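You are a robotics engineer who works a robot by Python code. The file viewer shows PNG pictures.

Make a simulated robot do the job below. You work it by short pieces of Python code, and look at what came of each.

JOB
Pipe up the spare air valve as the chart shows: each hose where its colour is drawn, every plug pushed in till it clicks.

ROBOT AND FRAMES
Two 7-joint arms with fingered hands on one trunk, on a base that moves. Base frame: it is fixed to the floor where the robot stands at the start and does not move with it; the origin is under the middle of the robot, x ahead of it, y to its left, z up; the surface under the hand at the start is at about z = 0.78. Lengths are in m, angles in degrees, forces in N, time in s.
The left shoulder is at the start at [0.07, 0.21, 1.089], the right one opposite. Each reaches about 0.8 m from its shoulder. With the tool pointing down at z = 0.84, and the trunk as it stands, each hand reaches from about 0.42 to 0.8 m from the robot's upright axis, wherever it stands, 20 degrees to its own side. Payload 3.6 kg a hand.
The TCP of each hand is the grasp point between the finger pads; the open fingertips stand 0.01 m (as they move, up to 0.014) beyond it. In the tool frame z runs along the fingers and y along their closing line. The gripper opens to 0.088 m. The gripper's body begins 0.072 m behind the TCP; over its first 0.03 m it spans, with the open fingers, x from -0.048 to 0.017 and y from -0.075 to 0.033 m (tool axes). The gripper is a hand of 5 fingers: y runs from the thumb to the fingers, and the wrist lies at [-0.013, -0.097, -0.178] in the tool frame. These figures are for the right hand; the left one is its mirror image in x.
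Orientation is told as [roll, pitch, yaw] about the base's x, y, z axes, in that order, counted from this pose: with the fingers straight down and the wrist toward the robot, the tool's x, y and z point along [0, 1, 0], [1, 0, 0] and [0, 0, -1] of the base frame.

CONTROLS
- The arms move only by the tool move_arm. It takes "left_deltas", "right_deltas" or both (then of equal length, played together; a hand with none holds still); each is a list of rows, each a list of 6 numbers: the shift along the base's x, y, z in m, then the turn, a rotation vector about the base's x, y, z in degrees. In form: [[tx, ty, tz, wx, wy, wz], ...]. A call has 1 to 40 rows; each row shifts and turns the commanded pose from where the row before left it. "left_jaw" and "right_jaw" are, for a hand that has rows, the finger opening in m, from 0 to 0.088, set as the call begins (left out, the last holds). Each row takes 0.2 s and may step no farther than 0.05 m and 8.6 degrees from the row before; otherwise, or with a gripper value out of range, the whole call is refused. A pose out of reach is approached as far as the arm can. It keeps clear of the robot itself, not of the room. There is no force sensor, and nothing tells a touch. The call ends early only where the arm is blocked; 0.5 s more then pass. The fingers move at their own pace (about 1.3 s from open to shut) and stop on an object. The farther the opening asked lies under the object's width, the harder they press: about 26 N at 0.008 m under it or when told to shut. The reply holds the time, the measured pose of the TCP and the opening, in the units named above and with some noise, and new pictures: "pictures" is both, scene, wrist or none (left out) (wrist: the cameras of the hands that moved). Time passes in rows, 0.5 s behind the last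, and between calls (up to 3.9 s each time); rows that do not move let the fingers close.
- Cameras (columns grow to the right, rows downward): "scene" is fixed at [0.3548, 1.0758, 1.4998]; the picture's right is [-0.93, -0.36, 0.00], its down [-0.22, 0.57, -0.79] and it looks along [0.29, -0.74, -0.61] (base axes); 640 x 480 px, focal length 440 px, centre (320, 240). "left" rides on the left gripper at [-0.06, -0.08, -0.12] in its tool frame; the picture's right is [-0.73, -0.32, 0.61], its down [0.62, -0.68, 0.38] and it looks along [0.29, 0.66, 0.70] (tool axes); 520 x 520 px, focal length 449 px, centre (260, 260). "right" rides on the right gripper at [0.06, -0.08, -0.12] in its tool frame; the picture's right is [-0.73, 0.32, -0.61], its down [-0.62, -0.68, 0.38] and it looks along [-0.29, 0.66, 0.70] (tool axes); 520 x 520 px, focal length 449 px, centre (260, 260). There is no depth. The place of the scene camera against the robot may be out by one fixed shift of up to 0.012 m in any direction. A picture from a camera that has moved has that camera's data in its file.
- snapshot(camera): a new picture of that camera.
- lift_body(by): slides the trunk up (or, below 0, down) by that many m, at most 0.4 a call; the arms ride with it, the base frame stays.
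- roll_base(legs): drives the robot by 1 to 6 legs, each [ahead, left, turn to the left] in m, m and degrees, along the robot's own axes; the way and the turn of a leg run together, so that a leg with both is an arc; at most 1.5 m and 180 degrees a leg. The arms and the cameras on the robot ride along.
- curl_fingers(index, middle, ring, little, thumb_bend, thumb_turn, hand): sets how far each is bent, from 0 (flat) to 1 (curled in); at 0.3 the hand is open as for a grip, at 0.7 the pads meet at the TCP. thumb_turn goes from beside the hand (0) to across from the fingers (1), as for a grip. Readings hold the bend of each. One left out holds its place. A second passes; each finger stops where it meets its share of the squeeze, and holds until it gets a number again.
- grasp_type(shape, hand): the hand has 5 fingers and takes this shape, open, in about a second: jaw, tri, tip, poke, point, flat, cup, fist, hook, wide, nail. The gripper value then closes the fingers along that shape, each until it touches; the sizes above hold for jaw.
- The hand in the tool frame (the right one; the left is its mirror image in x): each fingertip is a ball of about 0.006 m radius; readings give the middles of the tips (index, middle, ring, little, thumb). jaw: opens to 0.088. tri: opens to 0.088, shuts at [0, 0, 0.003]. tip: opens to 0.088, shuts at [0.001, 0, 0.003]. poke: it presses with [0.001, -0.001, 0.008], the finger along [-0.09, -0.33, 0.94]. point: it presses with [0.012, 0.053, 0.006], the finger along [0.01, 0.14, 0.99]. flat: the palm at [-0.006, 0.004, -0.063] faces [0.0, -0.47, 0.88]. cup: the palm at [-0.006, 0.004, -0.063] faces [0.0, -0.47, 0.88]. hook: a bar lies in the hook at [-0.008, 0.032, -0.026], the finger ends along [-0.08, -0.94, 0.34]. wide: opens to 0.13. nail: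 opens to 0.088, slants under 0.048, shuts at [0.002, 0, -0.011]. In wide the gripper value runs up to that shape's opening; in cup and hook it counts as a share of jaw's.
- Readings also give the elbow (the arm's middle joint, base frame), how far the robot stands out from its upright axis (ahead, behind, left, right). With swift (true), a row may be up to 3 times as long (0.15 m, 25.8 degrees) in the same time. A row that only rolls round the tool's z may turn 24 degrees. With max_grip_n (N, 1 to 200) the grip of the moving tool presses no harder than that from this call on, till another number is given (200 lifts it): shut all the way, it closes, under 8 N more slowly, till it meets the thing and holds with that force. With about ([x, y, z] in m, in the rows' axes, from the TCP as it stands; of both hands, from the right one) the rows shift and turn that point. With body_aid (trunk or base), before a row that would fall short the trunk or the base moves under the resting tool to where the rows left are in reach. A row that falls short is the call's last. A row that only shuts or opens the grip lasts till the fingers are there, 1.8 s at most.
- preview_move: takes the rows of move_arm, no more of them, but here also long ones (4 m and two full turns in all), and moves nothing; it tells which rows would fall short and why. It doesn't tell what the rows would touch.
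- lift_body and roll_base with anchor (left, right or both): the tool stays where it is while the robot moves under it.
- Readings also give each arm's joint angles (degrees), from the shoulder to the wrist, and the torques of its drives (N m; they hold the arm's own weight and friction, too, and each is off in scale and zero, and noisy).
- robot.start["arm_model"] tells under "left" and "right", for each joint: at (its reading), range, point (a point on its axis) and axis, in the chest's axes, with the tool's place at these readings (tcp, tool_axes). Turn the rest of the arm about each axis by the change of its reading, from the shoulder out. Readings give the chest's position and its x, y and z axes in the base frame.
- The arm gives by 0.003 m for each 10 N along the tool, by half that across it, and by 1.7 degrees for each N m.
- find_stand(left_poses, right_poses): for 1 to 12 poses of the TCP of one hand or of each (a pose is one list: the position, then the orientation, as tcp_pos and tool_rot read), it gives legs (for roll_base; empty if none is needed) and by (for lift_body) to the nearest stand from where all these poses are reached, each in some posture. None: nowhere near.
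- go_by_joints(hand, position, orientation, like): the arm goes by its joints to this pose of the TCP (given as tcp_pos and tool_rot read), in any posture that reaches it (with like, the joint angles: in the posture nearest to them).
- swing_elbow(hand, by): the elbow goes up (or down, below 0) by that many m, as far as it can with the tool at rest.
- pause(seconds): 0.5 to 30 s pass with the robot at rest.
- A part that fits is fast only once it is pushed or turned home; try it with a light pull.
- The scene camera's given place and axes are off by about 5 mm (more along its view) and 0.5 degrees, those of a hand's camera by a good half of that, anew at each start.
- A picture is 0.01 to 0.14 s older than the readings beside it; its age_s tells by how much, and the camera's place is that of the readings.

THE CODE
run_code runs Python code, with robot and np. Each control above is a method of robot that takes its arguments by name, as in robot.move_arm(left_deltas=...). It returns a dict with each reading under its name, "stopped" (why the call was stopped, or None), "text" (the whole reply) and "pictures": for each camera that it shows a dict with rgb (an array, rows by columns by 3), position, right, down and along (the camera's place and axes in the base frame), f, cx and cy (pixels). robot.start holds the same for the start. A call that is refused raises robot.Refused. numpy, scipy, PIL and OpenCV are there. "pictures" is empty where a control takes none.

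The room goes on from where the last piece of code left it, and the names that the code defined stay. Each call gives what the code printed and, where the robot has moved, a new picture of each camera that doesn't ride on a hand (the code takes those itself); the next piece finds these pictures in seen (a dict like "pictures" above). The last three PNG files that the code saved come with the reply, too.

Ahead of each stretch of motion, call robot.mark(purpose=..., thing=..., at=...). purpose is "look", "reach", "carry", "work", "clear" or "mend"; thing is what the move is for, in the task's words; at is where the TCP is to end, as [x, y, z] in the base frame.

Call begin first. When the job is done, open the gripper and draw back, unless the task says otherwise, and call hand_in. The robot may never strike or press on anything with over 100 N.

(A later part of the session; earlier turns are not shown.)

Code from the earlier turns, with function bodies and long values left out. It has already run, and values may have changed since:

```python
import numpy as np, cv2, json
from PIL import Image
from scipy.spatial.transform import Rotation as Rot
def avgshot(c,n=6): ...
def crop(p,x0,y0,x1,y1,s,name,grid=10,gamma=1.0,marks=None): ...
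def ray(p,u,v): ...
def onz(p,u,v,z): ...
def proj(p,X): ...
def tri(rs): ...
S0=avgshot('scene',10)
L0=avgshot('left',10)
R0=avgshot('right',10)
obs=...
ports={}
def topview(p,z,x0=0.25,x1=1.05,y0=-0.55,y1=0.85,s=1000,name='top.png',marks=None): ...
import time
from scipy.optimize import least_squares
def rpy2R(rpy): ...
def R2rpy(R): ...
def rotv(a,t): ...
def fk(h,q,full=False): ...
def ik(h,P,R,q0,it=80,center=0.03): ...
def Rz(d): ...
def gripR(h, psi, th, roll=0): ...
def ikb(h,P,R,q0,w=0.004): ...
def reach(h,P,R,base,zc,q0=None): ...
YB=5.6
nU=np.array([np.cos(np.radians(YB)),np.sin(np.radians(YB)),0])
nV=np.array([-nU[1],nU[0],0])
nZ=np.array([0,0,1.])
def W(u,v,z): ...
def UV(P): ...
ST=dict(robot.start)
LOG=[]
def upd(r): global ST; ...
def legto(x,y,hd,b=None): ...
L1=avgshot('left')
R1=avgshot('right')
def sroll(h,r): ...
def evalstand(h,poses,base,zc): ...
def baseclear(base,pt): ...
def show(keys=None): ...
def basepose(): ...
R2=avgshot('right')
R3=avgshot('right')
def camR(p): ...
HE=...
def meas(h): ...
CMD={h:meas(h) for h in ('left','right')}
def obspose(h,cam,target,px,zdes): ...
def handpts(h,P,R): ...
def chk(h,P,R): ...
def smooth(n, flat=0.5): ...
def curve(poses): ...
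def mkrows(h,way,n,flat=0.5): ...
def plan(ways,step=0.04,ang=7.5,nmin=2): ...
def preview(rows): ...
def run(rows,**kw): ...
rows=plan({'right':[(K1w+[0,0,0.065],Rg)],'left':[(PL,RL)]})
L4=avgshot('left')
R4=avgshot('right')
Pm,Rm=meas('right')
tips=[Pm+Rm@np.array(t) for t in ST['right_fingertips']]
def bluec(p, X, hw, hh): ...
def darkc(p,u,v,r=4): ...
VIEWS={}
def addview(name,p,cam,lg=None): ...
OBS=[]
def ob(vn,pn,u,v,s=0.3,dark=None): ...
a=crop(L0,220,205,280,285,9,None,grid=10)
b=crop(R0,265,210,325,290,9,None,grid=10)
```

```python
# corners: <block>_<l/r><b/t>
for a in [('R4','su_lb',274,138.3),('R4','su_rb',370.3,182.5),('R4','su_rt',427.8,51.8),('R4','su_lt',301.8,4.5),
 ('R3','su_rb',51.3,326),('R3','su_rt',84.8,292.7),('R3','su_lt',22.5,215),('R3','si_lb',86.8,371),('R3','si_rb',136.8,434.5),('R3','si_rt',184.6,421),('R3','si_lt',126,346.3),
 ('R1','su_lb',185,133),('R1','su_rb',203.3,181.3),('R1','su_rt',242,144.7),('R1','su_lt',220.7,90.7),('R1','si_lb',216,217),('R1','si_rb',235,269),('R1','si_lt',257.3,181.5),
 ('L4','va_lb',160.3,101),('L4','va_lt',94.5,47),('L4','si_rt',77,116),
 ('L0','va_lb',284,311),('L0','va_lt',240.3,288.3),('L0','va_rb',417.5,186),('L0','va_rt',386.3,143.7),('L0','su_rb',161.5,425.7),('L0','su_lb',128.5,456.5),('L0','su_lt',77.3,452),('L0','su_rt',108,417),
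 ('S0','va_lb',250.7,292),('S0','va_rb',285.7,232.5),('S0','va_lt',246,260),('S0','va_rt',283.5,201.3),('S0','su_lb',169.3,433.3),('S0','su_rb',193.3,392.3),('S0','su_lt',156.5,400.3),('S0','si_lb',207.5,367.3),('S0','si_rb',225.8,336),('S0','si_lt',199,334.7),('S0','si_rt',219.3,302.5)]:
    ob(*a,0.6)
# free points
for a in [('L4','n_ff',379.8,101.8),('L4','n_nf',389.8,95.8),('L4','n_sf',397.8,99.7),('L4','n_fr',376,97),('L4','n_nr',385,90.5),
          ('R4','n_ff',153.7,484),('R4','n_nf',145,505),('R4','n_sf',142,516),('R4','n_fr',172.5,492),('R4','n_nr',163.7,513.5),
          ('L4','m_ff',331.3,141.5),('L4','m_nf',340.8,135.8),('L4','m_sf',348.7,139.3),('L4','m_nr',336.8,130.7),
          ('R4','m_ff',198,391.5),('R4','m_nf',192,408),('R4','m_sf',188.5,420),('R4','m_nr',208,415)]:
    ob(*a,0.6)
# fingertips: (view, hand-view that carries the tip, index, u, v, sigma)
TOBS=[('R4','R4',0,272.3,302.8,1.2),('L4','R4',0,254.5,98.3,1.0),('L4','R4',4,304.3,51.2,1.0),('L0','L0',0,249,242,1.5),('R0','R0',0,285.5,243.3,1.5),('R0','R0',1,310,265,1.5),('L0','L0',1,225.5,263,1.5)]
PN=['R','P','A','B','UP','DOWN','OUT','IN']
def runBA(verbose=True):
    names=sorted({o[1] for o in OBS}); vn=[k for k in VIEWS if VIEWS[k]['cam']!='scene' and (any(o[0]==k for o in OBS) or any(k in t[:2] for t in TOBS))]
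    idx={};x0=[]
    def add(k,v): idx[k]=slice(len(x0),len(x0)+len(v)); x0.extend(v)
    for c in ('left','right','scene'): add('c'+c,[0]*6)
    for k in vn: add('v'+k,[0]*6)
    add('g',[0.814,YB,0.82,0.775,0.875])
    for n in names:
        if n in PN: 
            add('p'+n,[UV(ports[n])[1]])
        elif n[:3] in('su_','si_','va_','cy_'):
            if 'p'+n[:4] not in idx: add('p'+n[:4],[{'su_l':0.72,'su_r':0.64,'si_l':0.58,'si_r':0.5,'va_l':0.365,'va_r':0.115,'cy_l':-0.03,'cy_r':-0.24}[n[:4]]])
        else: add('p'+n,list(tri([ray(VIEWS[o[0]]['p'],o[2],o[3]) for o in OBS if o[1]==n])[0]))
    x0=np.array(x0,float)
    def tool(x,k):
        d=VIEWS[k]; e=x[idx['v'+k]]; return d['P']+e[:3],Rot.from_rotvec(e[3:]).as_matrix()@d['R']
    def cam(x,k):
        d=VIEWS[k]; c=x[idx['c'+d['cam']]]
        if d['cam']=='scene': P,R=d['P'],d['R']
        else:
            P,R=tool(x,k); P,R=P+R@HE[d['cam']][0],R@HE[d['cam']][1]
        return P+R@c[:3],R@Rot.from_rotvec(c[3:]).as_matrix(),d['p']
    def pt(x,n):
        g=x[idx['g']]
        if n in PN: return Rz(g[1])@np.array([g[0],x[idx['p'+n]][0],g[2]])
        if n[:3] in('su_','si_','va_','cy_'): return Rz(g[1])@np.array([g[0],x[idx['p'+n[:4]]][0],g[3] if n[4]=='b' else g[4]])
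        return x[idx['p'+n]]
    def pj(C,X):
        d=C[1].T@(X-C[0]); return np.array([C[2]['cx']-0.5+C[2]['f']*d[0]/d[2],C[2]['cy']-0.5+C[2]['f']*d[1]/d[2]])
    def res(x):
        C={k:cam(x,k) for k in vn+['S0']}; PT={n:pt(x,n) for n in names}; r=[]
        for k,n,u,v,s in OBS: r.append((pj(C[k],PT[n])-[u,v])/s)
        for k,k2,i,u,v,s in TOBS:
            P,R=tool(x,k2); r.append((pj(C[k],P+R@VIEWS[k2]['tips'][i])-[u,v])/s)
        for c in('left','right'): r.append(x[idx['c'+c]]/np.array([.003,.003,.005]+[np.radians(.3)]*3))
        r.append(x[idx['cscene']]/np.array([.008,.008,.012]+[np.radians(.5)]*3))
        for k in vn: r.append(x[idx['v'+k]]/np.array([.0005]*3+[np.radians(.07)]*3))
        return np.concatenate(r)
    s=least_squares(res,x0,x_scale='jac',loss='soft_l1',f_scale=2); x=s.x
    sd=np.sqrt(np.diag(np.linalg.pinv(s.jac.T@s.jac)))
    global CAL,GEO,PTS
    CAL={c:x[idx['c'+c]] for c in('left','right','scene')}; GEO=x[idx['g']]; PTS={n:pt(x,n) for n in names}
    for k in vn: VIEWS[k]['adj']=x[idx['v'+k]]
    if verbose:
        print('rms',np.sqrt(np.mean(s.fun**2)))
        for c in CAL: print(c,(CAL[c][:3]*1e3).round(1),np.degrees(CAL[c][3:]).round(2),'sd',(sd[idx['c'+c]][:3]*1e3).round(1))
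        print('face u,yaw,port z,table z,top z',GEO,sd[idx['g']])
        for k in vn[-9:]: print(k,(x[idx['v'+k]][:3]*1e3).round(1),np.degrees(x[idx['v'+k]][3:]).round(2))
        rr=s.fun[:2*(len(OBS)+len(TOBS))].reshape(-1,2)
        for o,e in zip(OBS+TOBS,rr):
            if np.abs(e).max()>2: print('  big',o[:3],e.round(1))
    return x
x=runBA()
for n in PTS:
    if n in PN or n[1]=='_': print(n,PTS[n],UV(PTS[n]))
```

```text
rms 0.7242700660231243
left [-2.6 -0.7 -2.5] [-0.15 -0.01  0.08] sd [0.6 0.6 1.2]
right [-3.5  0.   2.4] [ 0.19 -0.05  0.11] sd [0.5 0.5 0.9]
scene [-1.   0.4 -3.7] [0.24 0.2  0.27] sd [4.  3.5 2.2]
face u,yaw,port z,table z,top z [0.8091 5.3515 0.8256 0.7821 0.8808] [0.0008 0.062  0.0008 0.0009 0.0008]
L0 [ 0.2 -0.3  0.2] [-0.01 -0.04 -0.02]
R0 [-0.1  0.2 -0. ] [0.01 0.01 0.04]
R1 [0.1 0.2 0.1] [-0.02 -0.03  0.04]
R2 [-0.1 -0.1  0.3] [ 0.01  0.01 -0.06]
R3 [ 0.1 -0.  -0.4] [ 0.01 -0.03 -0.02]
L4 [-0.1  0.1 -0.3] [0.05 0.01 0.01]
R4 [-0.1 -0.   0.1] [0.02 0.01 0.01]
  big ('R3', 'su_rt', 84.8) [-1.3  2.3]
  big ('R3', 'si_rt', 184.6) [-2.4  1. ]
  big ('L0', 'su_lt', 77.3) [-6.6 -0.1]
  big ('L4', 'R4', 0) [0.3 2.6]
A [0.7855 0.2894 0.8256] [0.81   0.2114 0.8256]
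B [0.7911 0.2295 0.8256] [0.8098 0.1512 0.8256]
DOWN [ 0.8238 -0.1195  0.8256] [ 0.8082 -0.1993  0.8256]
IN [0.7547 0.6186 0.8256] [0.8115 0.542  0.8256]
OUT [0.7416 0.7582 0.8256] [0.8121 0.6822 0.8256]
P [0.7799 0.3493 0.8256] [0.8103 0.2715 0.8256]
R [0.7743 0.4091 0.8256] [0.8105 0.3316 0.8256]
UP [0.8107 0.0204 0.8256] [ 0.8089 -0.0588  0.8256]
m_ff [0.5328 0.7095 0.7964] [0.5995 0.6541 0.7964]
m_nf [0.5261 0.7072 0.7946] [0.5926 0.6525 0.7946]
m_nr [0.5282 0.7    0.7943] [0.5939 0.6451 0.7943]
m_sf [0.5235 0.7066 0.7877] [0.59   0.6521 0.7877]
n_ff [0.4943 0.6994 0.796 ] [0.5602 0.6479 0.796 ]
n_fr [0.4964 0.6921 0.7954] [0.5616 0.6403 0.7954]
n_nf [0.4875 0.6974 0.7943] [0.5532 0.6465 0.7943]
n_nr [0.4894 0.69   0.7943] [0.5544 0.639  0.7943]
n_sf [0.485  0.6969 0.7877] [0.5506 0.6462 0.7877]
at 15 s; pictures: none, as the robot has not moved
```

```python
from scipy.ndimage import map_coordinates, gaussian_filter
def toolpose(k):
    d=VIEWS[k]; e=d.get('adj',np.zeros(6)); return d['P']+e[:3],Rot.from_rotvec(e[3:]).as_matrix()@d['R']
def gc(k):
    d=VIEWS[k]; c=CAL[d['cam']]
    if d['cam']=='scene': P,R=d['P'],d['R']
    else:
        P,R=toolpose(k); P,R=P+R@HE[d['cam']][0],R@HE[d['cam']][1]
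    P=P+R@c[:3]; R=R@Rot.from_rotvec(c[3:]).as_matrix()
    return {**d['p'],'position':P,'right':R[:,0],'down':R[:,1],'along':R[:,2]}
def projN(p,X):
    d=np.atleast_2d(X)-p['position']; z=d@p['along']
    return np.stack([p['cx']-0.5+p['f']*(d@p['right'])/z,p['cy']-0.5+p['f']*(d@p['down'])/z],1)
DIM=dict(Lt=0.016,rt=0.0033,Ln=0.0075,rn=0.0075,Ls=0.0285,rs=0.0066,Lf=0.036,rf=0.0043)
DK=list(DIM)
def frame(x):
    ps,el=np.radians(x[3]),np.radians(x[4])
    a=np.array([np.cos(el)*np.cos(ps),np.cos(el)*np.sin(ps),np.sin(el)]); b=np.array([-np.sin(ps),np.cos(ps),0]); return a,b,np.cross(a,b)
def spec(x,C,D):
    # list of edge samples (kind, ...) visible from camera place C
    a,b,c=frame(x); O=x[:3]; out=[]; v=C-O; v/=np.linalg.norm(v); front=v@a
    for sg in(1,-1):
        for t in np.linspace(0.12,0.85,7): out.append(('sil','t',t,sg))
        for t in np.linspace(0.1,0.92,8): out.append(('sil','s',t,sg))
        if front<0.45:
            for t in (0.4,0.6,0.8): out.append(('sil','f',t,sg))
    ph0=np.arctan2(v@c,v@b); vt=C-(O+a*D['Lt']); 
    for d in np.linspace(-0.8,0.8,5): out.append(('circ','t',ph0+d+(np.pi if vt@a>0 else 0),0))
    for d in np.linspace(-0.5,0.5,4): out.append(('circ','s',ph0+d,0)); out.append(('circ','f',ph0+d,0))
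    vis=[np.cos(np.radians(x[5]+60*k+30))*(v@b)+np.sin(np.radians(x[5]+60*k+30))*(v@c) for k in range(6)]
    for k in range(6):
        if vis[k]>0.12 or vis[k-1]>0.12:
            if min(abs(vis[k]),abs(vis[k-1]))>0.15 or min(vis[k],vis[k-1])<0:
                for t in(0.25,0.5,0.75): out.append(('hexl',k,t,0))
        if vis[k]>0.2:
            for t in(0.2,0.4,0.6,0.8): out.append(('hexe',k,t,0)); out.append(('hexe',k,t,1))
    return out
def samples(x,C,D,sp):
    a,b,c=frame(x); O=x[:3]; v=C-O; vp=v-(v@a)*a; dist=np.linalg.norm(vp); vp/=dist; n=np.cross(a,vp); X=[];T=[]
    rad=lambda ph:np.cos(ph)*b+np.sin(ph)*c
    for kind,k,t,g in sp:
        if kind=='sil':
            r,s0,s1={'t':(D['rt'],0,D['Lt']),'s':(D['rs'],-D['Ln'],-D['Ls']),'f':(D['rf'],-D['Ls'],-D['Lf'])}[k]
            q=r/dist; X.append(O+a*(s0+t*(s1-s0))+r*(g*n*np.sqrt(1-q*q)+q*vp)); T.append(a)
        elif kind=='circ':
            r,s={'t':(D['rt']*0.8,D['Lt']),'s':(D['rs'],-D['Ls']),'f':(D['rf'],-D['Lf'])}[k]
            X.append(O+a*s+r*rad(t)); T.append(rad(t+np.pi/2))
        elif kind=='hexl':
            X.append(O-a*D['Ln']*t+D['rn']*rad(np.radians(x[5]+60*k))); T.append(a)
        else:
            p0=D['rn']*rad(np.radians(x[5]+60*k)); p1=D['rn']*rad(np.radians(x[5]+60*k+60))
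            X.append(O-a*D['Ln']*g+p0+(p1-p0)*t); T.append((p1-p0)/D['rn'])
    return np.array(X),np.array(T)
def segdist(C,X,A,B):
    # least distance of sight lines C->X from the segment A-B, if it lies in front
    out=np.full(len(X),1.); d=X-C; L=np.linalg.norm(d,axis=1); d=d/L[:,None]
    for t in np.linspace(0,1,12):
        q=A+(B-A)*t-C; s=d@q; e=np.linalg.norm(q-d*s[:,None],axis=1); out=np.where(s<L+0.001,np.minimum(out,e),out)
    return out
def fingercaps(k):
    P,R=toolpose(k); tp=VIEWS[k]['tips']; s=1 if VIEWS[k]['cam']=='right' else -1
    w=lambda v:P+R@np.array(v)
    th=tp[4]; ix=tp[0]
    return [(w(th),w(th+[0,-0.011,-0.02]),0.0078),(w(th+[0,-0.011,-0.02]),w([0,-0.03,-0.06]),0.011),(w(ix),w(ix+[0.002*s,0.018,-0.022]),0.007)]
def fitplug(vs,x0,caps=(),dims=False,ks=(7,5,3,2,1.5,1.5),prior=None,name='fit.png',extra=None,verbose=True,scale=None,marks=()):
    x=np.array(x0,float); D=dict(DIM); cams=[gc(k) for k in vs]
    ims=[gaussian_filter(np.sqrt(c['rgb'].astype(float)+10),(0.5,0.5,0)) for c in cams]
    for kk in ks:
        data=[]
        for c,im in zip(cams,ims):
            C=c['position']; sp=spec(x,C,D); X,T=samples(x,C,D,sp); U=projN(c,X); t=projN(c,X+T*1e-4)-U; t/=np.linalg.norm(t,axis=1)[:,None]; N=np.stack([-t[:,1],t[:,0]],1)
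            ok=(U>4).all(1)&(U[:,0]<im.shape[1]-5)&(U[:,1]<im.shape[0]-5)
            for A,B,r_ in caps: ok&=segdist(C,X,A,B)>r_
            k_=kk*np.clip(0.2/np.linalg.norm(C-x[:3]),0.6,1.3); k_=max(k_,1.4)
            ss=np.arange(-k_-1,k_+1.01,0.25); G=0
            for off in(-0.7,0,0.7):
                Q=U[:,None]+N[:,None]*ss[None,:,None]+t[:,None]*off
                G=G+np.stack([map_coordinates(im[...,ch],[Q[...,1],Q[...,0]],order=3,mode='nearest') for ch in range(3)],-1)
            g=np.linalg.norm(G[:,4:]-G[:,:-4],axis=2)/3; s2=ss[2:-2]
            pk=np.zeros_like(g,bool); pk[:,1:-1]=(g[:,1:-1]>=g[:,:-2])&(g[:,1:-1]>g[:,2:])
            sc=np.minimum(g,2.0)*pk*np.exp(-0.5*(s2/(0.7*k_))**2); j=sc.argmax(1).clip(1,len(s2)-2); i=np.arange(len(j))
            y0,y1,y2=g[i,j-1],g[i,j],g[i,j+1]; dl=s2[j]+0.25*np.clip(0.5*(y0-y2)/np.minimum(y0-2*y1+y2,-1e-9),-1,1)
            w=np.clip((y1-0.12)/0.6,0,1)*(sc.max(1)>0)*ok
            w*=np.array([0.5 if (s[0]=='hexl') else 1 for s in sp])
            data.append((c,sp,U+N*dl[:,None],N,w))
        def res(y):
            Dd=dict(zip(DK,y[6:])) if dims else D; r=[]
            for c,sp,M,N,w in data:
                X,T=samples(y,c['position'],Dd,sp); r.append(((projN(c,X)-M)*N).sum(1)*w/0.4)
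            r.append((y[:6]-x0)/np.array(prior if prior is not None else [.02,.02,.02,20,20,60]))
            if dims: r.append((y[6:]-[DIM[k] for k in DK])/0.002)
            if extra: r.append(extra(y))
            return np.concatenate(r)
        y=np.r_[x,[D[k] for k in DK]] if dims else x
        s=least_squares(res,y,x_scale=np.r_[[1e-3]*3,1,1,3,[1e-3]*(len(y)-6)],loss='cauchy' if kk<4 else 'soft_l1',f_scale=max(1,kk/2),max_nfev=20)
        x=s.x[:6]
        if dims: D=dict(zip(DK,s.x[6:]))
    sd=np.sqrt(np.diag(np.linalg.pinv(s.jac.T@s.jac)))
    if verbose: print('plug',x.round(4),'sd',(sd[:3]*1e3).round(2),sd[3:6].round(1),'cost',round(s.cost,1),'n',[int((d[4]>0.3).sum()) for d in data], {k:round(v*1e3,2) for k,v in D.items()} if dims else '')
    if name:
        tiles=[]
        for c,sp,M,N,w in data:
            X,T=samples(x,c['position'],D,sp); U=projN(c,X); mk=projN(c,np.array(marks)) if len(marks) else np.zeros((0,2)); UU=np.vstack([U,mk]); ce=(UU.min(0)+UU.max(0))/2; hw=int((UU.max(0)-UU.min(0)).max()/2+10); sc=max(2,600//(2*hw))
            x0_,y0_=int(ce[0]-hw),int(ce[1]-hw); a=crop(c,x0_,y0_,x0_+2*hw,y0_+2*hw,sc,None,grid=20,gamma=0.8,marks=mk)
            for u,n_,ww in zip(U,N,w):
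                q=(u-[x0_,y0_]+0.5)*sc; tt=np.array([n_[1],-n_[0]])*3
                cv2.line(a,tuple(((q-tt)*16).astype(int)),tuple(((q+tt)*16).astype(int)),(0,255,255) if ww>0.3 else (255,0,255),1,cv2.LINE_AA,4)
            tiles.append(cv2.resize(a,(600,600),interpolation=cv2.INTER_LINEAR))
        Image.fromarray(np.hstack(tiles)).save(name)
    return (x,D) if dims else x
k2,D=fitplug(['L4','R4'],[0.4922,0.699,0.7894,105,0,-10],caps=fingercaps('R4'),dims=True,name='a.png',ks=(4,3,2,1.5,1.5))
k1,D1=fitplug(['L4','R4'],[0.5307,0.709,0.7894,105,0,-10],caps=fingercaps('R4'),dims=True,name='b.png',ks=(4,3,2,1.5,1.5))
```

```text
plug [  0.4919   0.699    0.7885 105.3174   0.9568 -11.0625] sd [0.05 0.08 0.17] [0.2 0.8 1.3] cost 22.5 n [70, 56] {'Lt': np.float64(13.91), 'rt': np.float64(3.05), 'Ln': np.float64(8.15), 'rn': np.float64(7.59), 'Ls': np.float64(28.46), 'rs': np.float64(6.38), 'Lf': np.float64(35.92), 'rf': np.float64(4.1)}
plug [  0.5308   0.709    0.7885 104.5189   1.0909 -12.3923] sd [0.08 0.11 0.18] [0.3 1.2 1.6] cost 26.4 n [78, 39] {'Lt': np.float64(17.13), 'rt': np.float64(3.01), 'Ln': np.float64(8.09), 'rn': np.float64(7.5), 'Ls': np.float64(31.63), 'rs': np.float64(6.15), 'Lf': np.float64(35.58), 'rf': np.float64(3.72)}
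at 15 s; pictures: a.png, b.png
```

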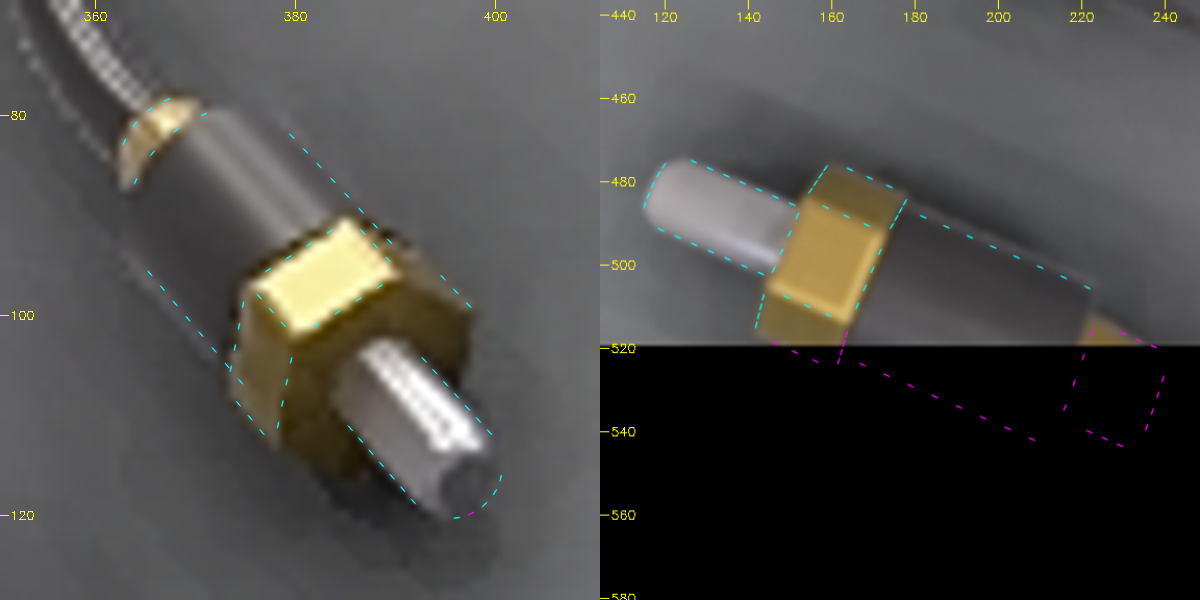

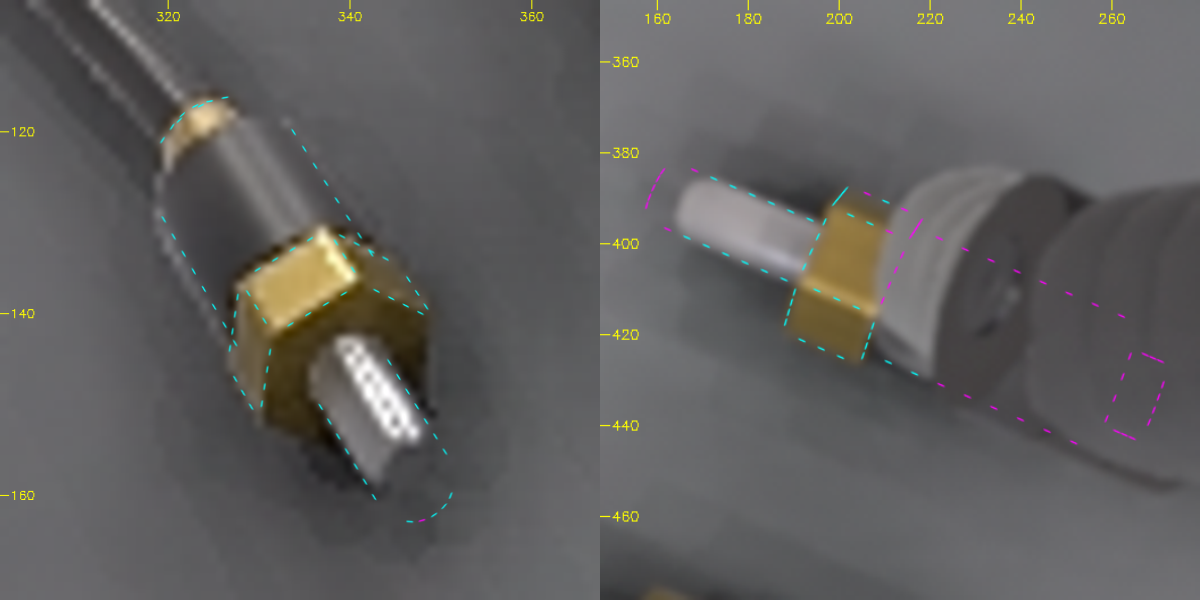

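```python
DIM.update(Lt=0.014,rt=0.003,Ln=0.008,rn=0.0075,Ls=0.028,rs=0.0066,Lf=0.0355,rf=0.0041)
def pinchpose(h,x,s=-0.019,th=30,zc=0.7877):
    a,b,c=frame([*x[:4],0]); G=np.array(x[:3])+a*s; G[2]=zc
    R=gripR(h,x[3],th); return G-R@np.array([0,0,0.0033]),R
def look(tag,cams=('left','right'),n=6):
    for c in cams: addview(c[0].upper()+tag,avgshot(c,n),c)
def sync(tag,cams=('left','right')):
    for c in cams: CMD[c]=toolpose(c[0].upper()+tag)
sync('4')
Pg,Rg=pinchpose('right',k1); print(Pg)
rows=plan({'right':[(Pg,Rg)]},step=0.018)
r=run(rows,right_jaw=0.026); show(['right_fingertips','right_joint torques'])
look('5')
P,R=toolpose('R5'); print('balls',[ (P+R@VIEWS['R5']['tips'][i]) for i in(0,4)])
k1b=fitplug(['L5','R5'],k1,caps=fingercaps('R5'),name='a.png',ks=(4,3,2,1.5),marks=[P+R@VIEWS['R5']['tips'][i] for i in(0,4)])
crop(VIEWS['L5']['p'],220,30,420,200,5,'b.png',grid=20,gamma=0.8)
```

```text
[0.536  0.689  0.7906]
right t 17.1 tcp [0.5356 0.6895 0.7905] err mm [-0.4  0.5 -0.1] deg [-0.1  -0.02 -0.12] q [45.0, 27.9, -106.5, 82.9, -16.5, -39.7, 141.2] gap 0.0276
right_fingertips [[0.0005, 0.0185, 0.0028], [-0.0075, -0.0036, -0.0384], [-0.021, -0.0061, -0.046], [-0.0308, -0.0073, -0.052], [-0.0002, -0.0207, 0.0021]]
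right_joint torques [9.69, 1.06, 2.44, 1.36, -0.34, 0.02, -0.05]
balls [array([0.5528, 0.6965, 0.7882]), array([0.515 , 0.6859, 0.7884])]
plug [  0.5306   0.7088   0.7887 104.6111   1.092  -13.6426] sd [0.09 0.04 0.14] [0.2 0.3 2. ] cost 69.0 n [79, 76]
at 17 s; pictures: scene, a.png, b.png
```

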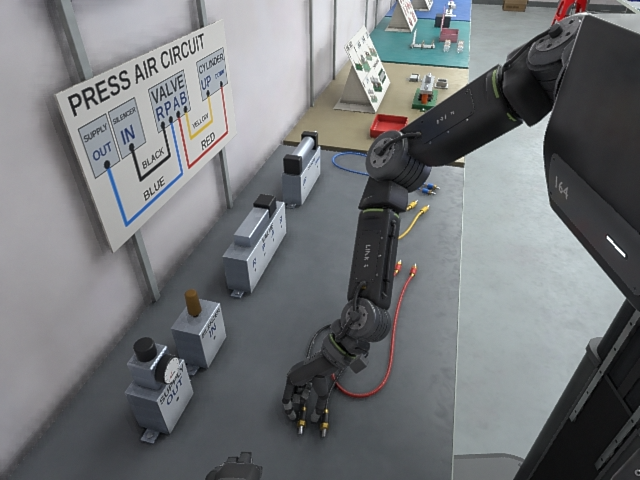

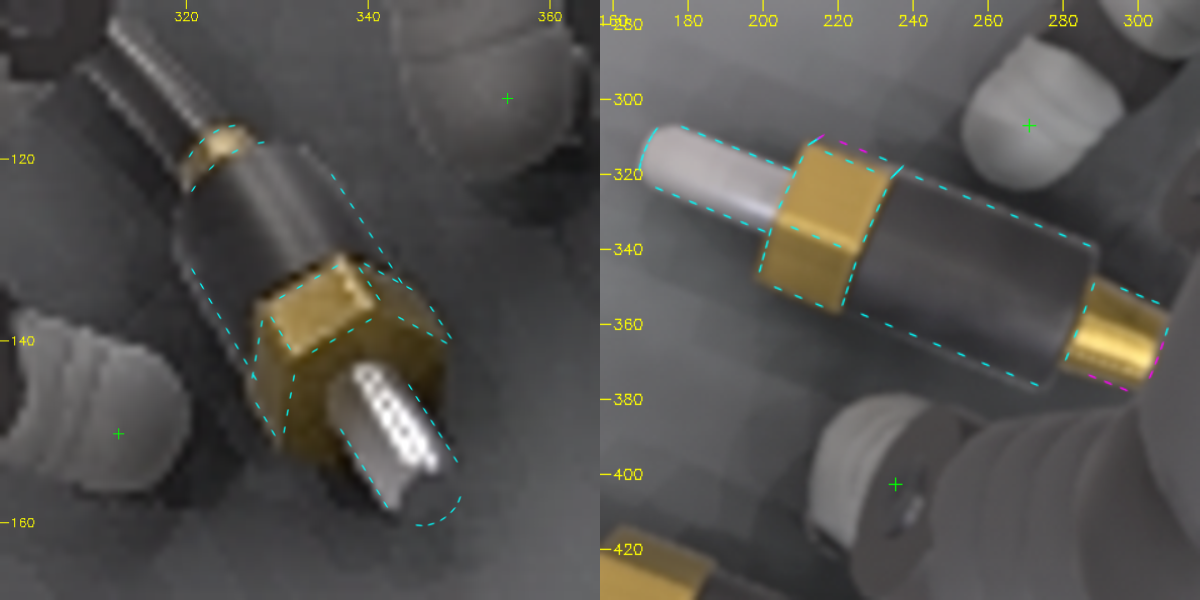

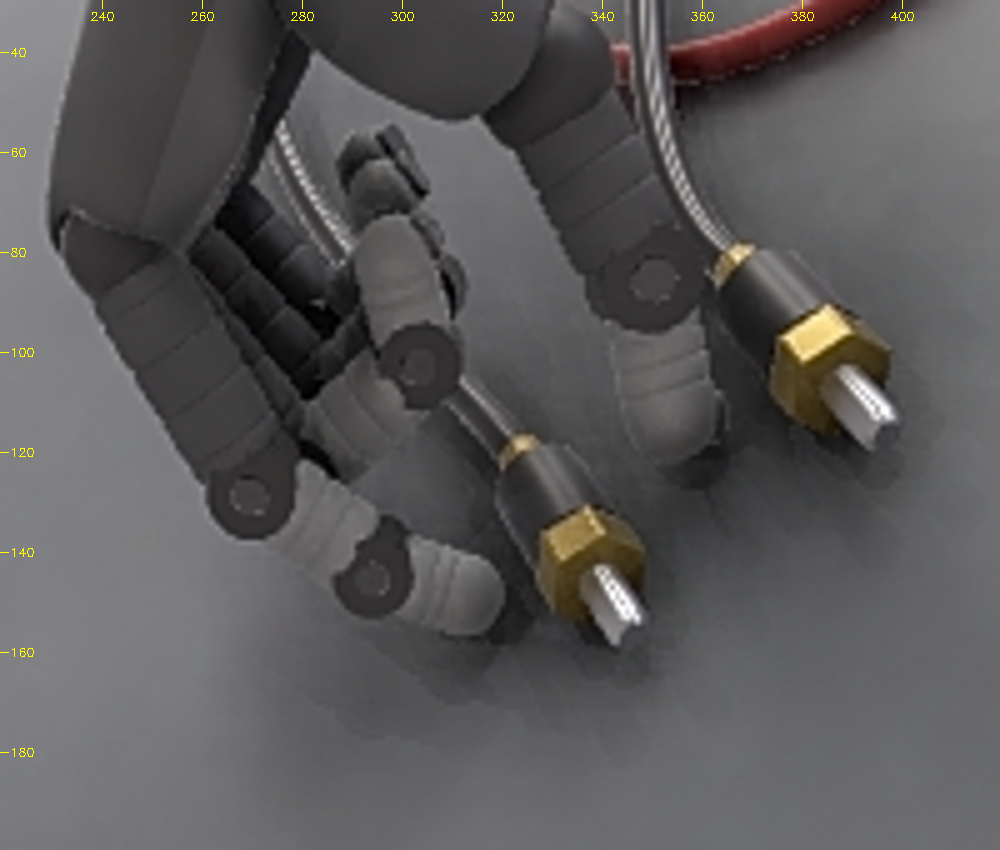

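```python
r=run({'right':[[0]*6]},right_jaw=0.0,max_grip_n=20); show(['right_fingertips','right_bend','right_joint torques'])
look('6')
VIEWS['L6']['P'],VIEWS['L6']['R']=toolpose('L4')
def balls(k):
    P,R=toolpose(k); return [P+R@VIEWS[k]['tips'][i] for i in(0,4)]
print(balls('R6'))
k1c=fitplug(['L6','R6'],k1,caps=fingercaps('R6'),name='a.png',ks=(6,4,3,2,1.5),marks=balls('R6'))
def inhand(k,x):
    P,R=toolpose(k); a=frame(x)[0]; return R.T@(x[:3]-P),R.T@a
print(inhand('R6',k1c))
crop(VIEWS['L6']['p'],220,30,420,200,5,'b.png',grid=20,gamma=0.8)
```

```text
right t 18.3 tcp [0.5356 0.6895 0.7905] err mm [-0.4  0.5 -0.1] deg [-0.1  -0.02 -0.12] q [45.0, 27.9, -106.5, 82.9, -16.5, -39.7, 141.2] gap 0.0098
right_fingertips [[0.0006, 0.0084, 0.003], [-0.0081, -0.0029, -0.0398], [-0.021, -0.0053, -0.047], [-0.0308, -0.0073, -0.052], [-0.0001, -0.0128, 0.002]]
right_bend [0.67, 0.93, 0.95, 0.97, 0.63, 1.0]
right_joint torques [8.76, 0.85, 2.81, 1.18, -0.55, -0.09, 0.05]
[array([0.543 , 0.6942, 0.788 ]), array([0.5227, 0.6879, 0.7885])]
plug [  0.5295   0.7087   0.7885 103.5682   1.5483  13.3783] sd [0.1  0.05 0.16] [0.3 0.4 1.3] cost 41.1 n [52, 44] 
(array([ 0.016 , -0.001 ,  0.0112]), array([0.8799, 0.0132, 0.4751]))
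at 18 s; pictures: scene, a.png, b.png
```

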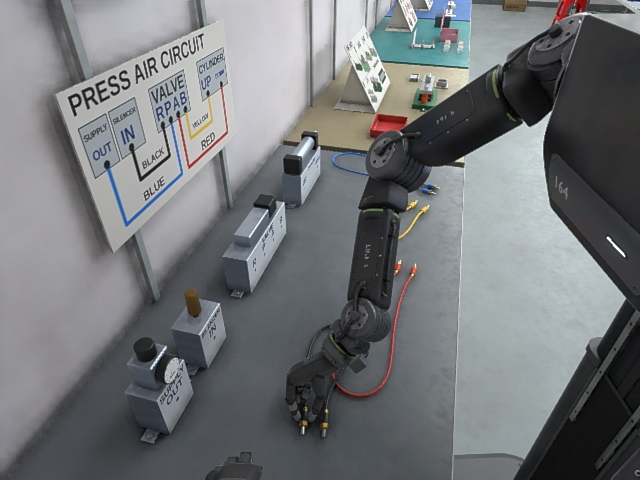

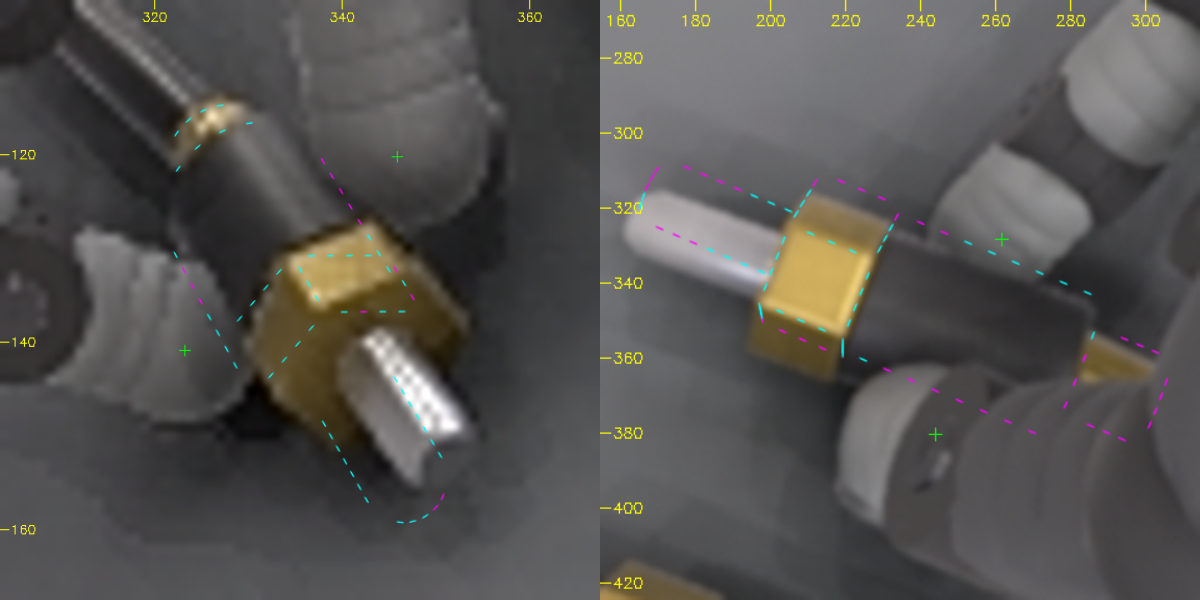

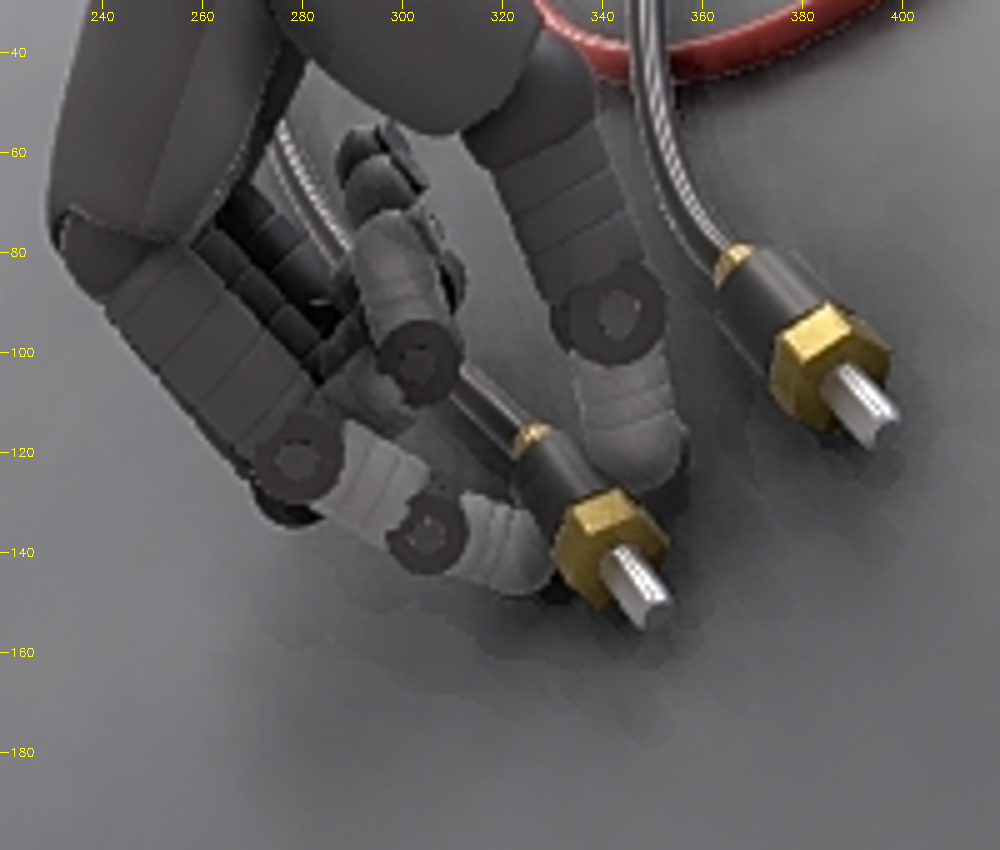

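```python
def globfit(vs,x0,caps=(),sp_=0.004,sa=6,seed=0,rolls=(0,10,20,30,40,50)):
    rng=np.random.default_rng(seed); cams=[gc(k) for k in vs]; x0=np.array(x0,float)
    def grads(c,sig):
        im=np.sqrt(c['rgb'].astype(float)+10)
        gx=gaussian_filter(im,(sig,sig,0),order=(0,1,0)); gy=gaussian_filter(im,(sig,sig,0),order=(1,0,0))
        return np.stack([(gx*gx).sum(2),(gx*gy).sum(2),(gy*gy).sum(2)],-1)*(1+sig)**2/4
    G={sig:[grads(c,sig) for c in cams] for sig in (1.6,0.8)}
    BR=[]
    for c in cams:
        a=c['rgb'].astype(float); BR.append(gaussian_filter((((a[...,0]-a[...,2])/(a[...,0]+20)>0.25)&(a[...,1]>0.6*a[...,0])).astype(float),1.0))
    best=[]
    for ro in rolls:
        mu=x0[:5].copy(); cov=np.diag(np.array([sp_]*3+[sa]*2)**2)
        for it in range(14):
            if it%5==0:
                xm=np.r_[mu,ro]; F=np.stack(frame(xm),1); loc=[]
                for c in cams:
                    sp=spec(xm,c['position'],DIM); X,T=samples(xm,c['position'],DIM,sp); ok=np.ones(len(X),bool)
                    for A,B,r_ in caps: ok&=segdist(c['position'],X,A,B)>r_
                    U=projN(c,X); t=projN(c,X+T*1e-4)-U; t/=np.linalg.norm(t,axis=1)[:,None]
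                    v=F.T@(c['position']-mu[:3]); ph=np.arctan2(v[2],v[1])
                    nut=np.array([[-DIM['Ln']*s,0.0068*np.cos(ph+d),0.0068*np.sin(ph+d)] for s in(.25,.75) for d in(-1,-.5,0,.5,1)])
                    loc.append(((X[ok]-mu[:3])@F,np.stack([-t[ok,1],t[ok,0]],1),nut))
            Z=rng.multivariate_normal(mu,cov,1500 if it<2 else 400)
            ps,el=np.radians(Z[:,3]),np.radians(Z[:,4])
            a=np.stack([np.cos(el)*np.cos(ps),np.cos(el)*np.sin(ps),np.sin(el)],1); b=np.stack([-np.sin(ps),np.cos(ps),0*ps],1); FF=np.stack([a,b,np.cross(a,b)],1)
            S=0
            for c,(Lc,N,nut),g,br in zip(cams,loc,G[1.6 if it<6 else 0.8],BR):
                U=projN(c,(Z[:,None,:3]+Lc@FF).reshape(-1,3)); J=[map_coordinates(g[...,k],[U[:,1],U[:,0]],order=1).reshape(len(Z),-1) for k in range(3)]
                e=np.sqrt(np.maximum(J[0]*N[:,0]**2+2*J[1]*N[:,0]*N[:,1]+J[2]*N[:,1]**2,0))
                S=S+np.tanh(e/0.9).sum(1)/max(len(Lc),1)
                U=projN(c,(Z[:,None,:3]+nut@FF).reshape(-1,3)); S=S+0.35*map_coordinates(br,[U[:,1],U[:,0]],order=1).reshape(len(Z),-1).mean(1)
            S=S-0.004*(((Z-x0[:5])/np.array([sp_]*3+[sa]*2))**2).sum(1)
            el_=Z[np.argsort(-S)[:40]]; mu=el_.mean(0); cov=1.3*np.cov(el_.T)+np.diag(np.array([1e-4]*3+[0.2]*2)**2)
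        best.append((S.max(),np.r_[Z[S.argmax()],ro]))
    best.sort(key=lambda b:-b[0]); print('glob',[round(b[0],2) for b in best],best[0][1].round(4))
    return best[0][1]
t0=time.time()
g=globfit(['L6','R6'],k1,caps=fingercaps('R6'))
k1c=fitplug(['L6','R6'],g,caps=fingercaps('R6'),name='a.png',ks=(3,2,1.5),marks=balls('R6'))
print(inhand('R6',k1c),time.time()-t0)
```

```text
glob [np.float64(2.31), np.float64(2.28), np.float64(2.23), np.float64(2.21), np.float64(2.21), np.float64(2.19)] [  0.5272   0.7082   0.7882 106.5808   0.514   30.    ]
plug [  0.527    0.7081   0.7886 106.4339   1.5669  32.1817] sd [0.08 0.04 0.13] [0.3 0.4 1.2] cost 39.6 n [56, 64] 
(array([ 0.016 , -0.0036,  0.0112]), array([ 0.8795, -0.0368,  0.4744])) 8.981414079666138
at 18 s; pictures: a.png
```

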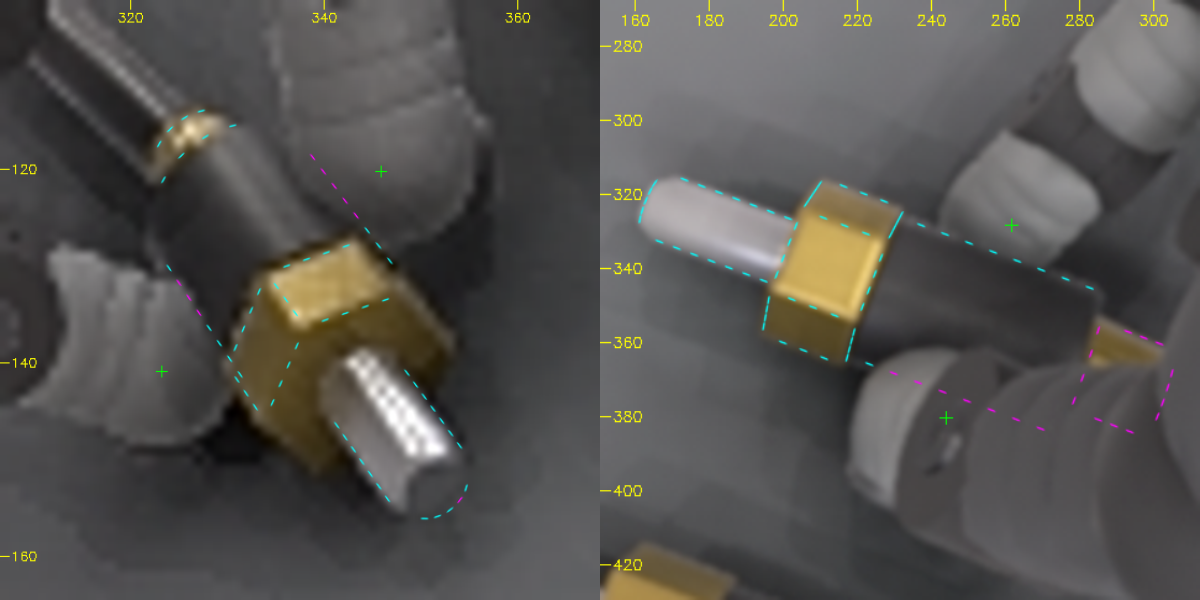

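```python
robot.mark(purpose='carry',thing='black hose plug to valve port R',at=list(map(float,PTS['R']-0.06*nU)))
P,R=CMD['right']
rows=plan({'right':[(P+[0.004,0,0.045],R)]},step=0.016)
r=run(rows,max_grip_n=30); show(['right_fingertips','right_bend'])
look('7'); VIEWS['L7']['P'],VIEWS['L7']['R']=toolpose('L4')
def fromhand(k,ih,roll=0):
    P,R=toolpose(k); O=P+R@ih[0]; a=R@ih[1]
    return np.r_[O,np.degrees(np.arctan2(a[1],a[0])),np.degrees(np.arcsin(a[2])),roll]
IH=inhand('R6',k1c)
g=globfit(['L7','R7'],fromhand('R7',IH),caps=fingercaps('R7'),sp_=0.002,rolls=(10,30,50))
k1d=fitplug(['L7','R7'],g,caps=fingercaps('R7'),name='a.png',ks=(3,2,1.5),marks=balls('R7'))
print(inhand('R7',k1d))
crop(VIEWS['L7']['p'],180,0,420,200,4,'b.png',grid=20,gamma=0.8)
```

```text
right t 19.7 tcp [0.5398 0.6878 0.8353] err mm [-0.2 -1.2 -0.3] deg [-0.1  -0.02 -0.12] q [50.5, 32.2, -107.6, 93.4, -10.1, -44.2, 137.0] gap 0.0103
right_fingertips [[0.0021, 0.0074, 0.0037], [-0.0073, -0.0018, -0.0497], [-0.0213, -0.0047, -0.0536], [-0.0303, -0.0043, -0.0592], [-0.0001, -0.0128, 0.002]]
right_bend [0.68, 1.0, 1.0, 1.0, 0.64, 1.0]
glob [np.float64(2.23), np.float64(2.14), np.float64(2.13)] [  0.5313   0.7058   0.8338 110.5772   5.0715  30.    ]
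plug [  0.5314   0.7057   0.8336 109.8233   3.8185  32.914 ] sd [0.06 0.04 0.08] [0.3 0.3 1.2] cost 30.1 n [54, 64] 
(array([ 0.0162, -0.004 ,  0.0111]), array([ 0.8944, -0.0955,  0.437 ]))
at 20 s; pictures: scene, a.png, b.png
```

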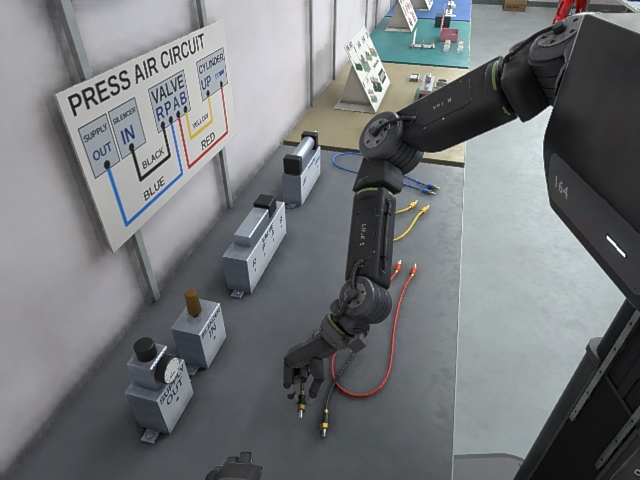

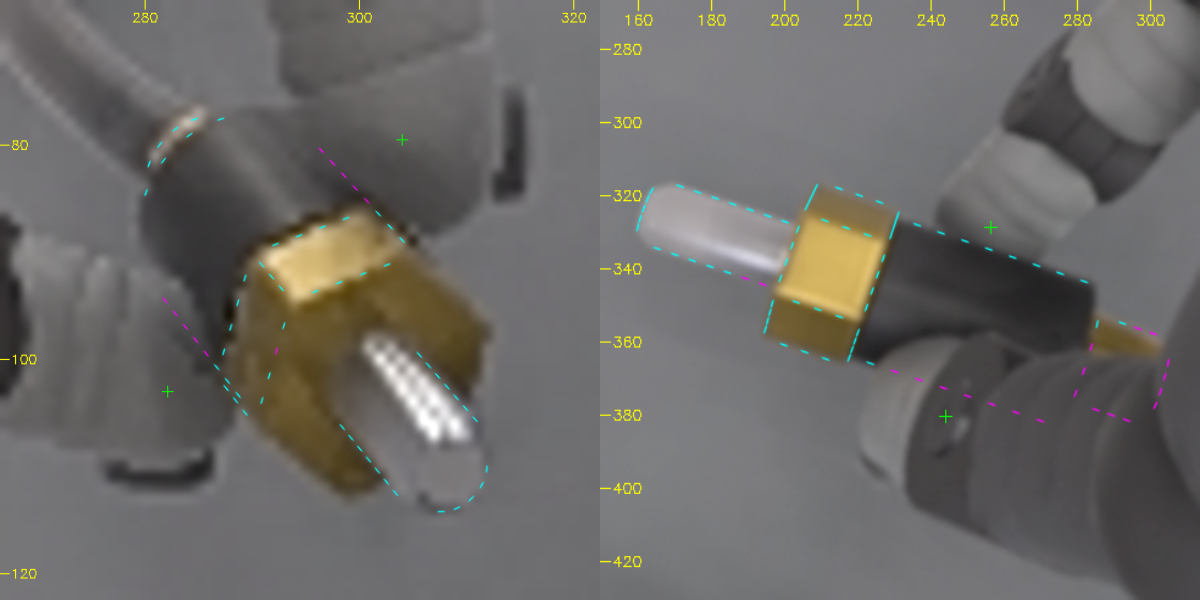

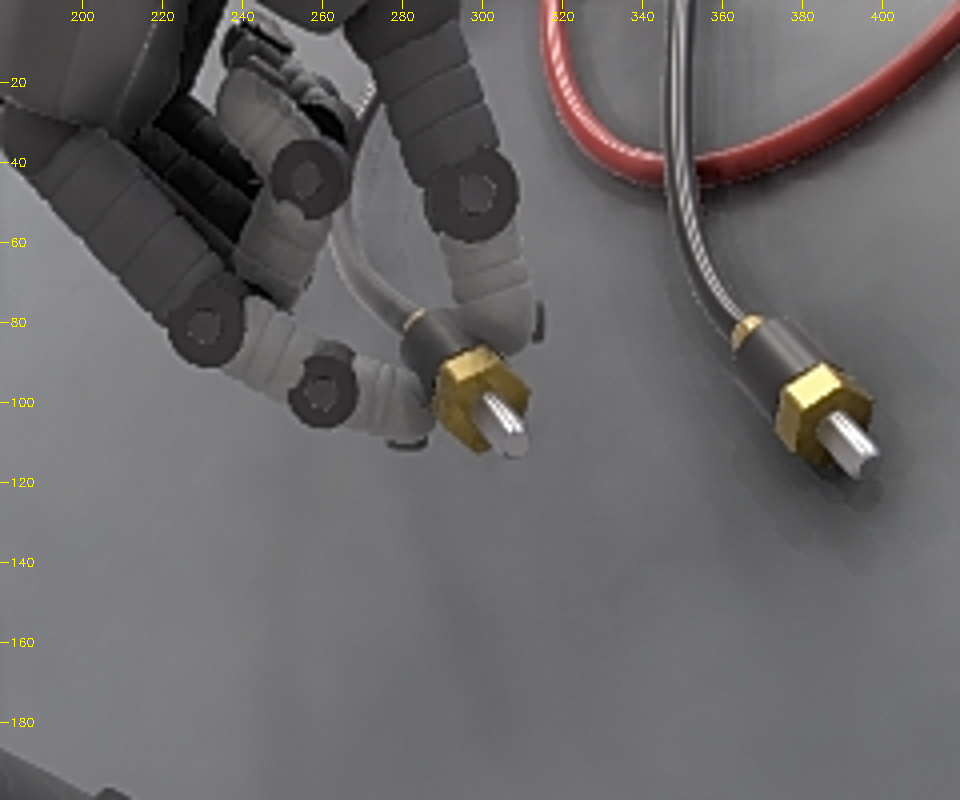

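```python
def NRM(): 
    y=np.radians(GEO[1]); return np.array([np.cos(y),np.sin(y),0])
def insertpose(h,ih,port,gap,Rnear):
    n=NRM(); a=Rnear@ih[1]; ax=np.cross(a,n); R=Rot.from_rotvec(ax/np.linalg.norm(ax)*np.arcsin(np.linalg.norm(ax))).as_matrix()@Rnear
    return PTS[port]-n*(gap+DIM['Lt'])-R@ih[0],R
IH=inhand('R7',k1d); sync('7',('right',))
Pi,Ri=insertpose('right',IH,'R',0.02,gripR('right',YB,30,20)); print(UV(Pi),R2rpy(Ri),chk('right',Pi,Ri))
PL,RL=obspose('left',W(0.575,0.60,0.945),PTS['R'],(230,125),[0,0,-1]); print(handpts('left',PL,RL),chk('left',PL,RL))
rows=plan({'right':[(W(0.685,0.53,0.855),gripR('right',YB+55,30,8)),(W(0.725,0.39,0.842),gripR('right',YB+15,29,17)),(Pi,Ri)],'left':[(PL,RL)]},step=0.03); print(len(rows['left']))
preview(rows)
```

```text
[0.7568 0.3288 0.8276] [ 24.0677  19.7282 -90.4706] (array([ 18.,  34., -33.,  76.,  11., -77., 149.]), np.float64(0.0), 4, array([0.44, 0.23, 1.09]))
{'tcp': [0.684, 0.545, 0.847], 'thumb': [0.659, 0.587, 0.836], 'index': [0.705, 0.501, 0.856], 'little': [0.737, 0.527, 0.875], 'knuck': [0.686, 0.519, 0.903], 'wrist': [0.62, 0.662, 1.001], 'cam': [0.575, 0.6, 0.945]} (array([ 51.,  -1., -90.,  46., 104., -22., -59.]), np.float64(0.0), 22, array([0.4 , 0.79, 1.14]))
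19
every row is in reach
left fingertips at the last pose, as now bent (base frame): [[0.651, 0.567, 0.855], [0.663, 0.574, 0.855], [0.674, 0.583, 0.859], [0.68, 0.595, 0.874], [0.597, 0.647, 0.835]]
right fingertips at the last pose, as now bent (base frame): [[0.724, 0.395, 0.822], [0.694, 0.389, 0.867], [0.679, 0.393, 0.867], [0.668, 0.393, 0.867], [0.722, 0.414, 0.83]]
at 20 s; pictures: scene
```

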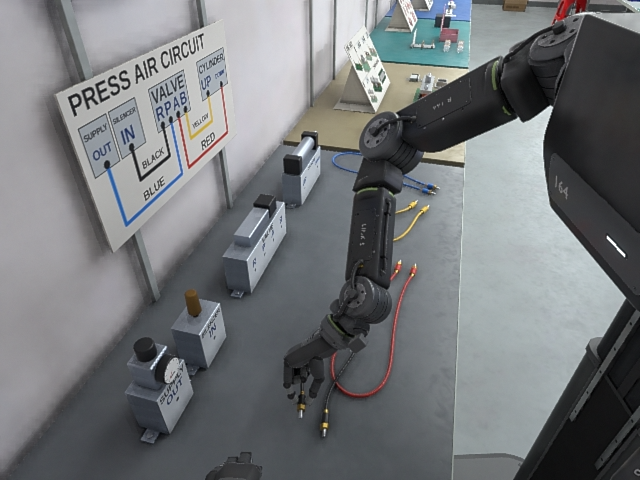

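```python
Pi,Ri=insertpose('right',IH,'R',0.02,gripR('right',YB,30,30)); print(UV(Pi),R2rpy(Ri),chk('right',Pi,Ri),chk('right',Pi+0.036*nU,Ri))
rows=plan({'right':[(W(0.685,0.53,0.855),gripR('right',YB+55,30,12)),(W(0.725,0.39,0.842),gripR('right',YB+15,29,26)),(Pi,Ri)],'left':[(PL,RL)]},step=0.03); print(len(rows['left']))
pv=robot.preview_move(**{h+'_deltas':v for h,v in rows.items()}); print(pv['text'][:60])
assert pv['text'].startswith('every row')
r=run(rows); show(['right_fingertips'])
look('8')
crop(VIEWS['L8']['p'],0,0,520,520,2,'a.png',grid=40,gamma=0.8);crop(VIEWS['R8']['p'],0,0,520,520,2,'b.png',grid=40,gamma=0.8)
```

```text
[0.7568 0.3285 0.827 ] [ 22.9059  29.6738 -90.9579] (array([ 16.,  38., -30.,  77.,  22., -70., 148.]), np.float64(0.0), 11, array([0.43, 0.21, 1.1 ])) (array([ 25.,  37., -37.,  67.,  26., -66., 146.]), np.float64(0.0), 15, array([0.47, 0.22, 1.11]))
20
every row is in reach
left fingertips at the last pose, as n
right t 25.3 tcp [0.722  0.4007 0.8263] err mm [ 0.9 -0.1 -0.7] deg [-0.07  0.09  0.11] q [27.8, 47.8, -55.7, 77.8, 32.9, -63.4, 161.4] gap 0.0065
left t 25.3 tcp [0.6274 0.6098 0.847 ] err mm [-0.1  0.6 -0.4] deg [ 0.2  -0.13 -0.25] q [56.4, -0.9, -103.7, 46.8, 123.0, -16.8, -64.9] gap 0.0875
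right_fingertips [[0.0008, 0.0074, 0.0036], [-0.0073, -0.0018, -0.0497], [-0.0204, -0.0034, -0.0552], [-0.0303, -0.0043, -0.0592], [0.0014, -0.0113, 0.0019]]
at 25 s; pictures: scene, a.png, b.png
```

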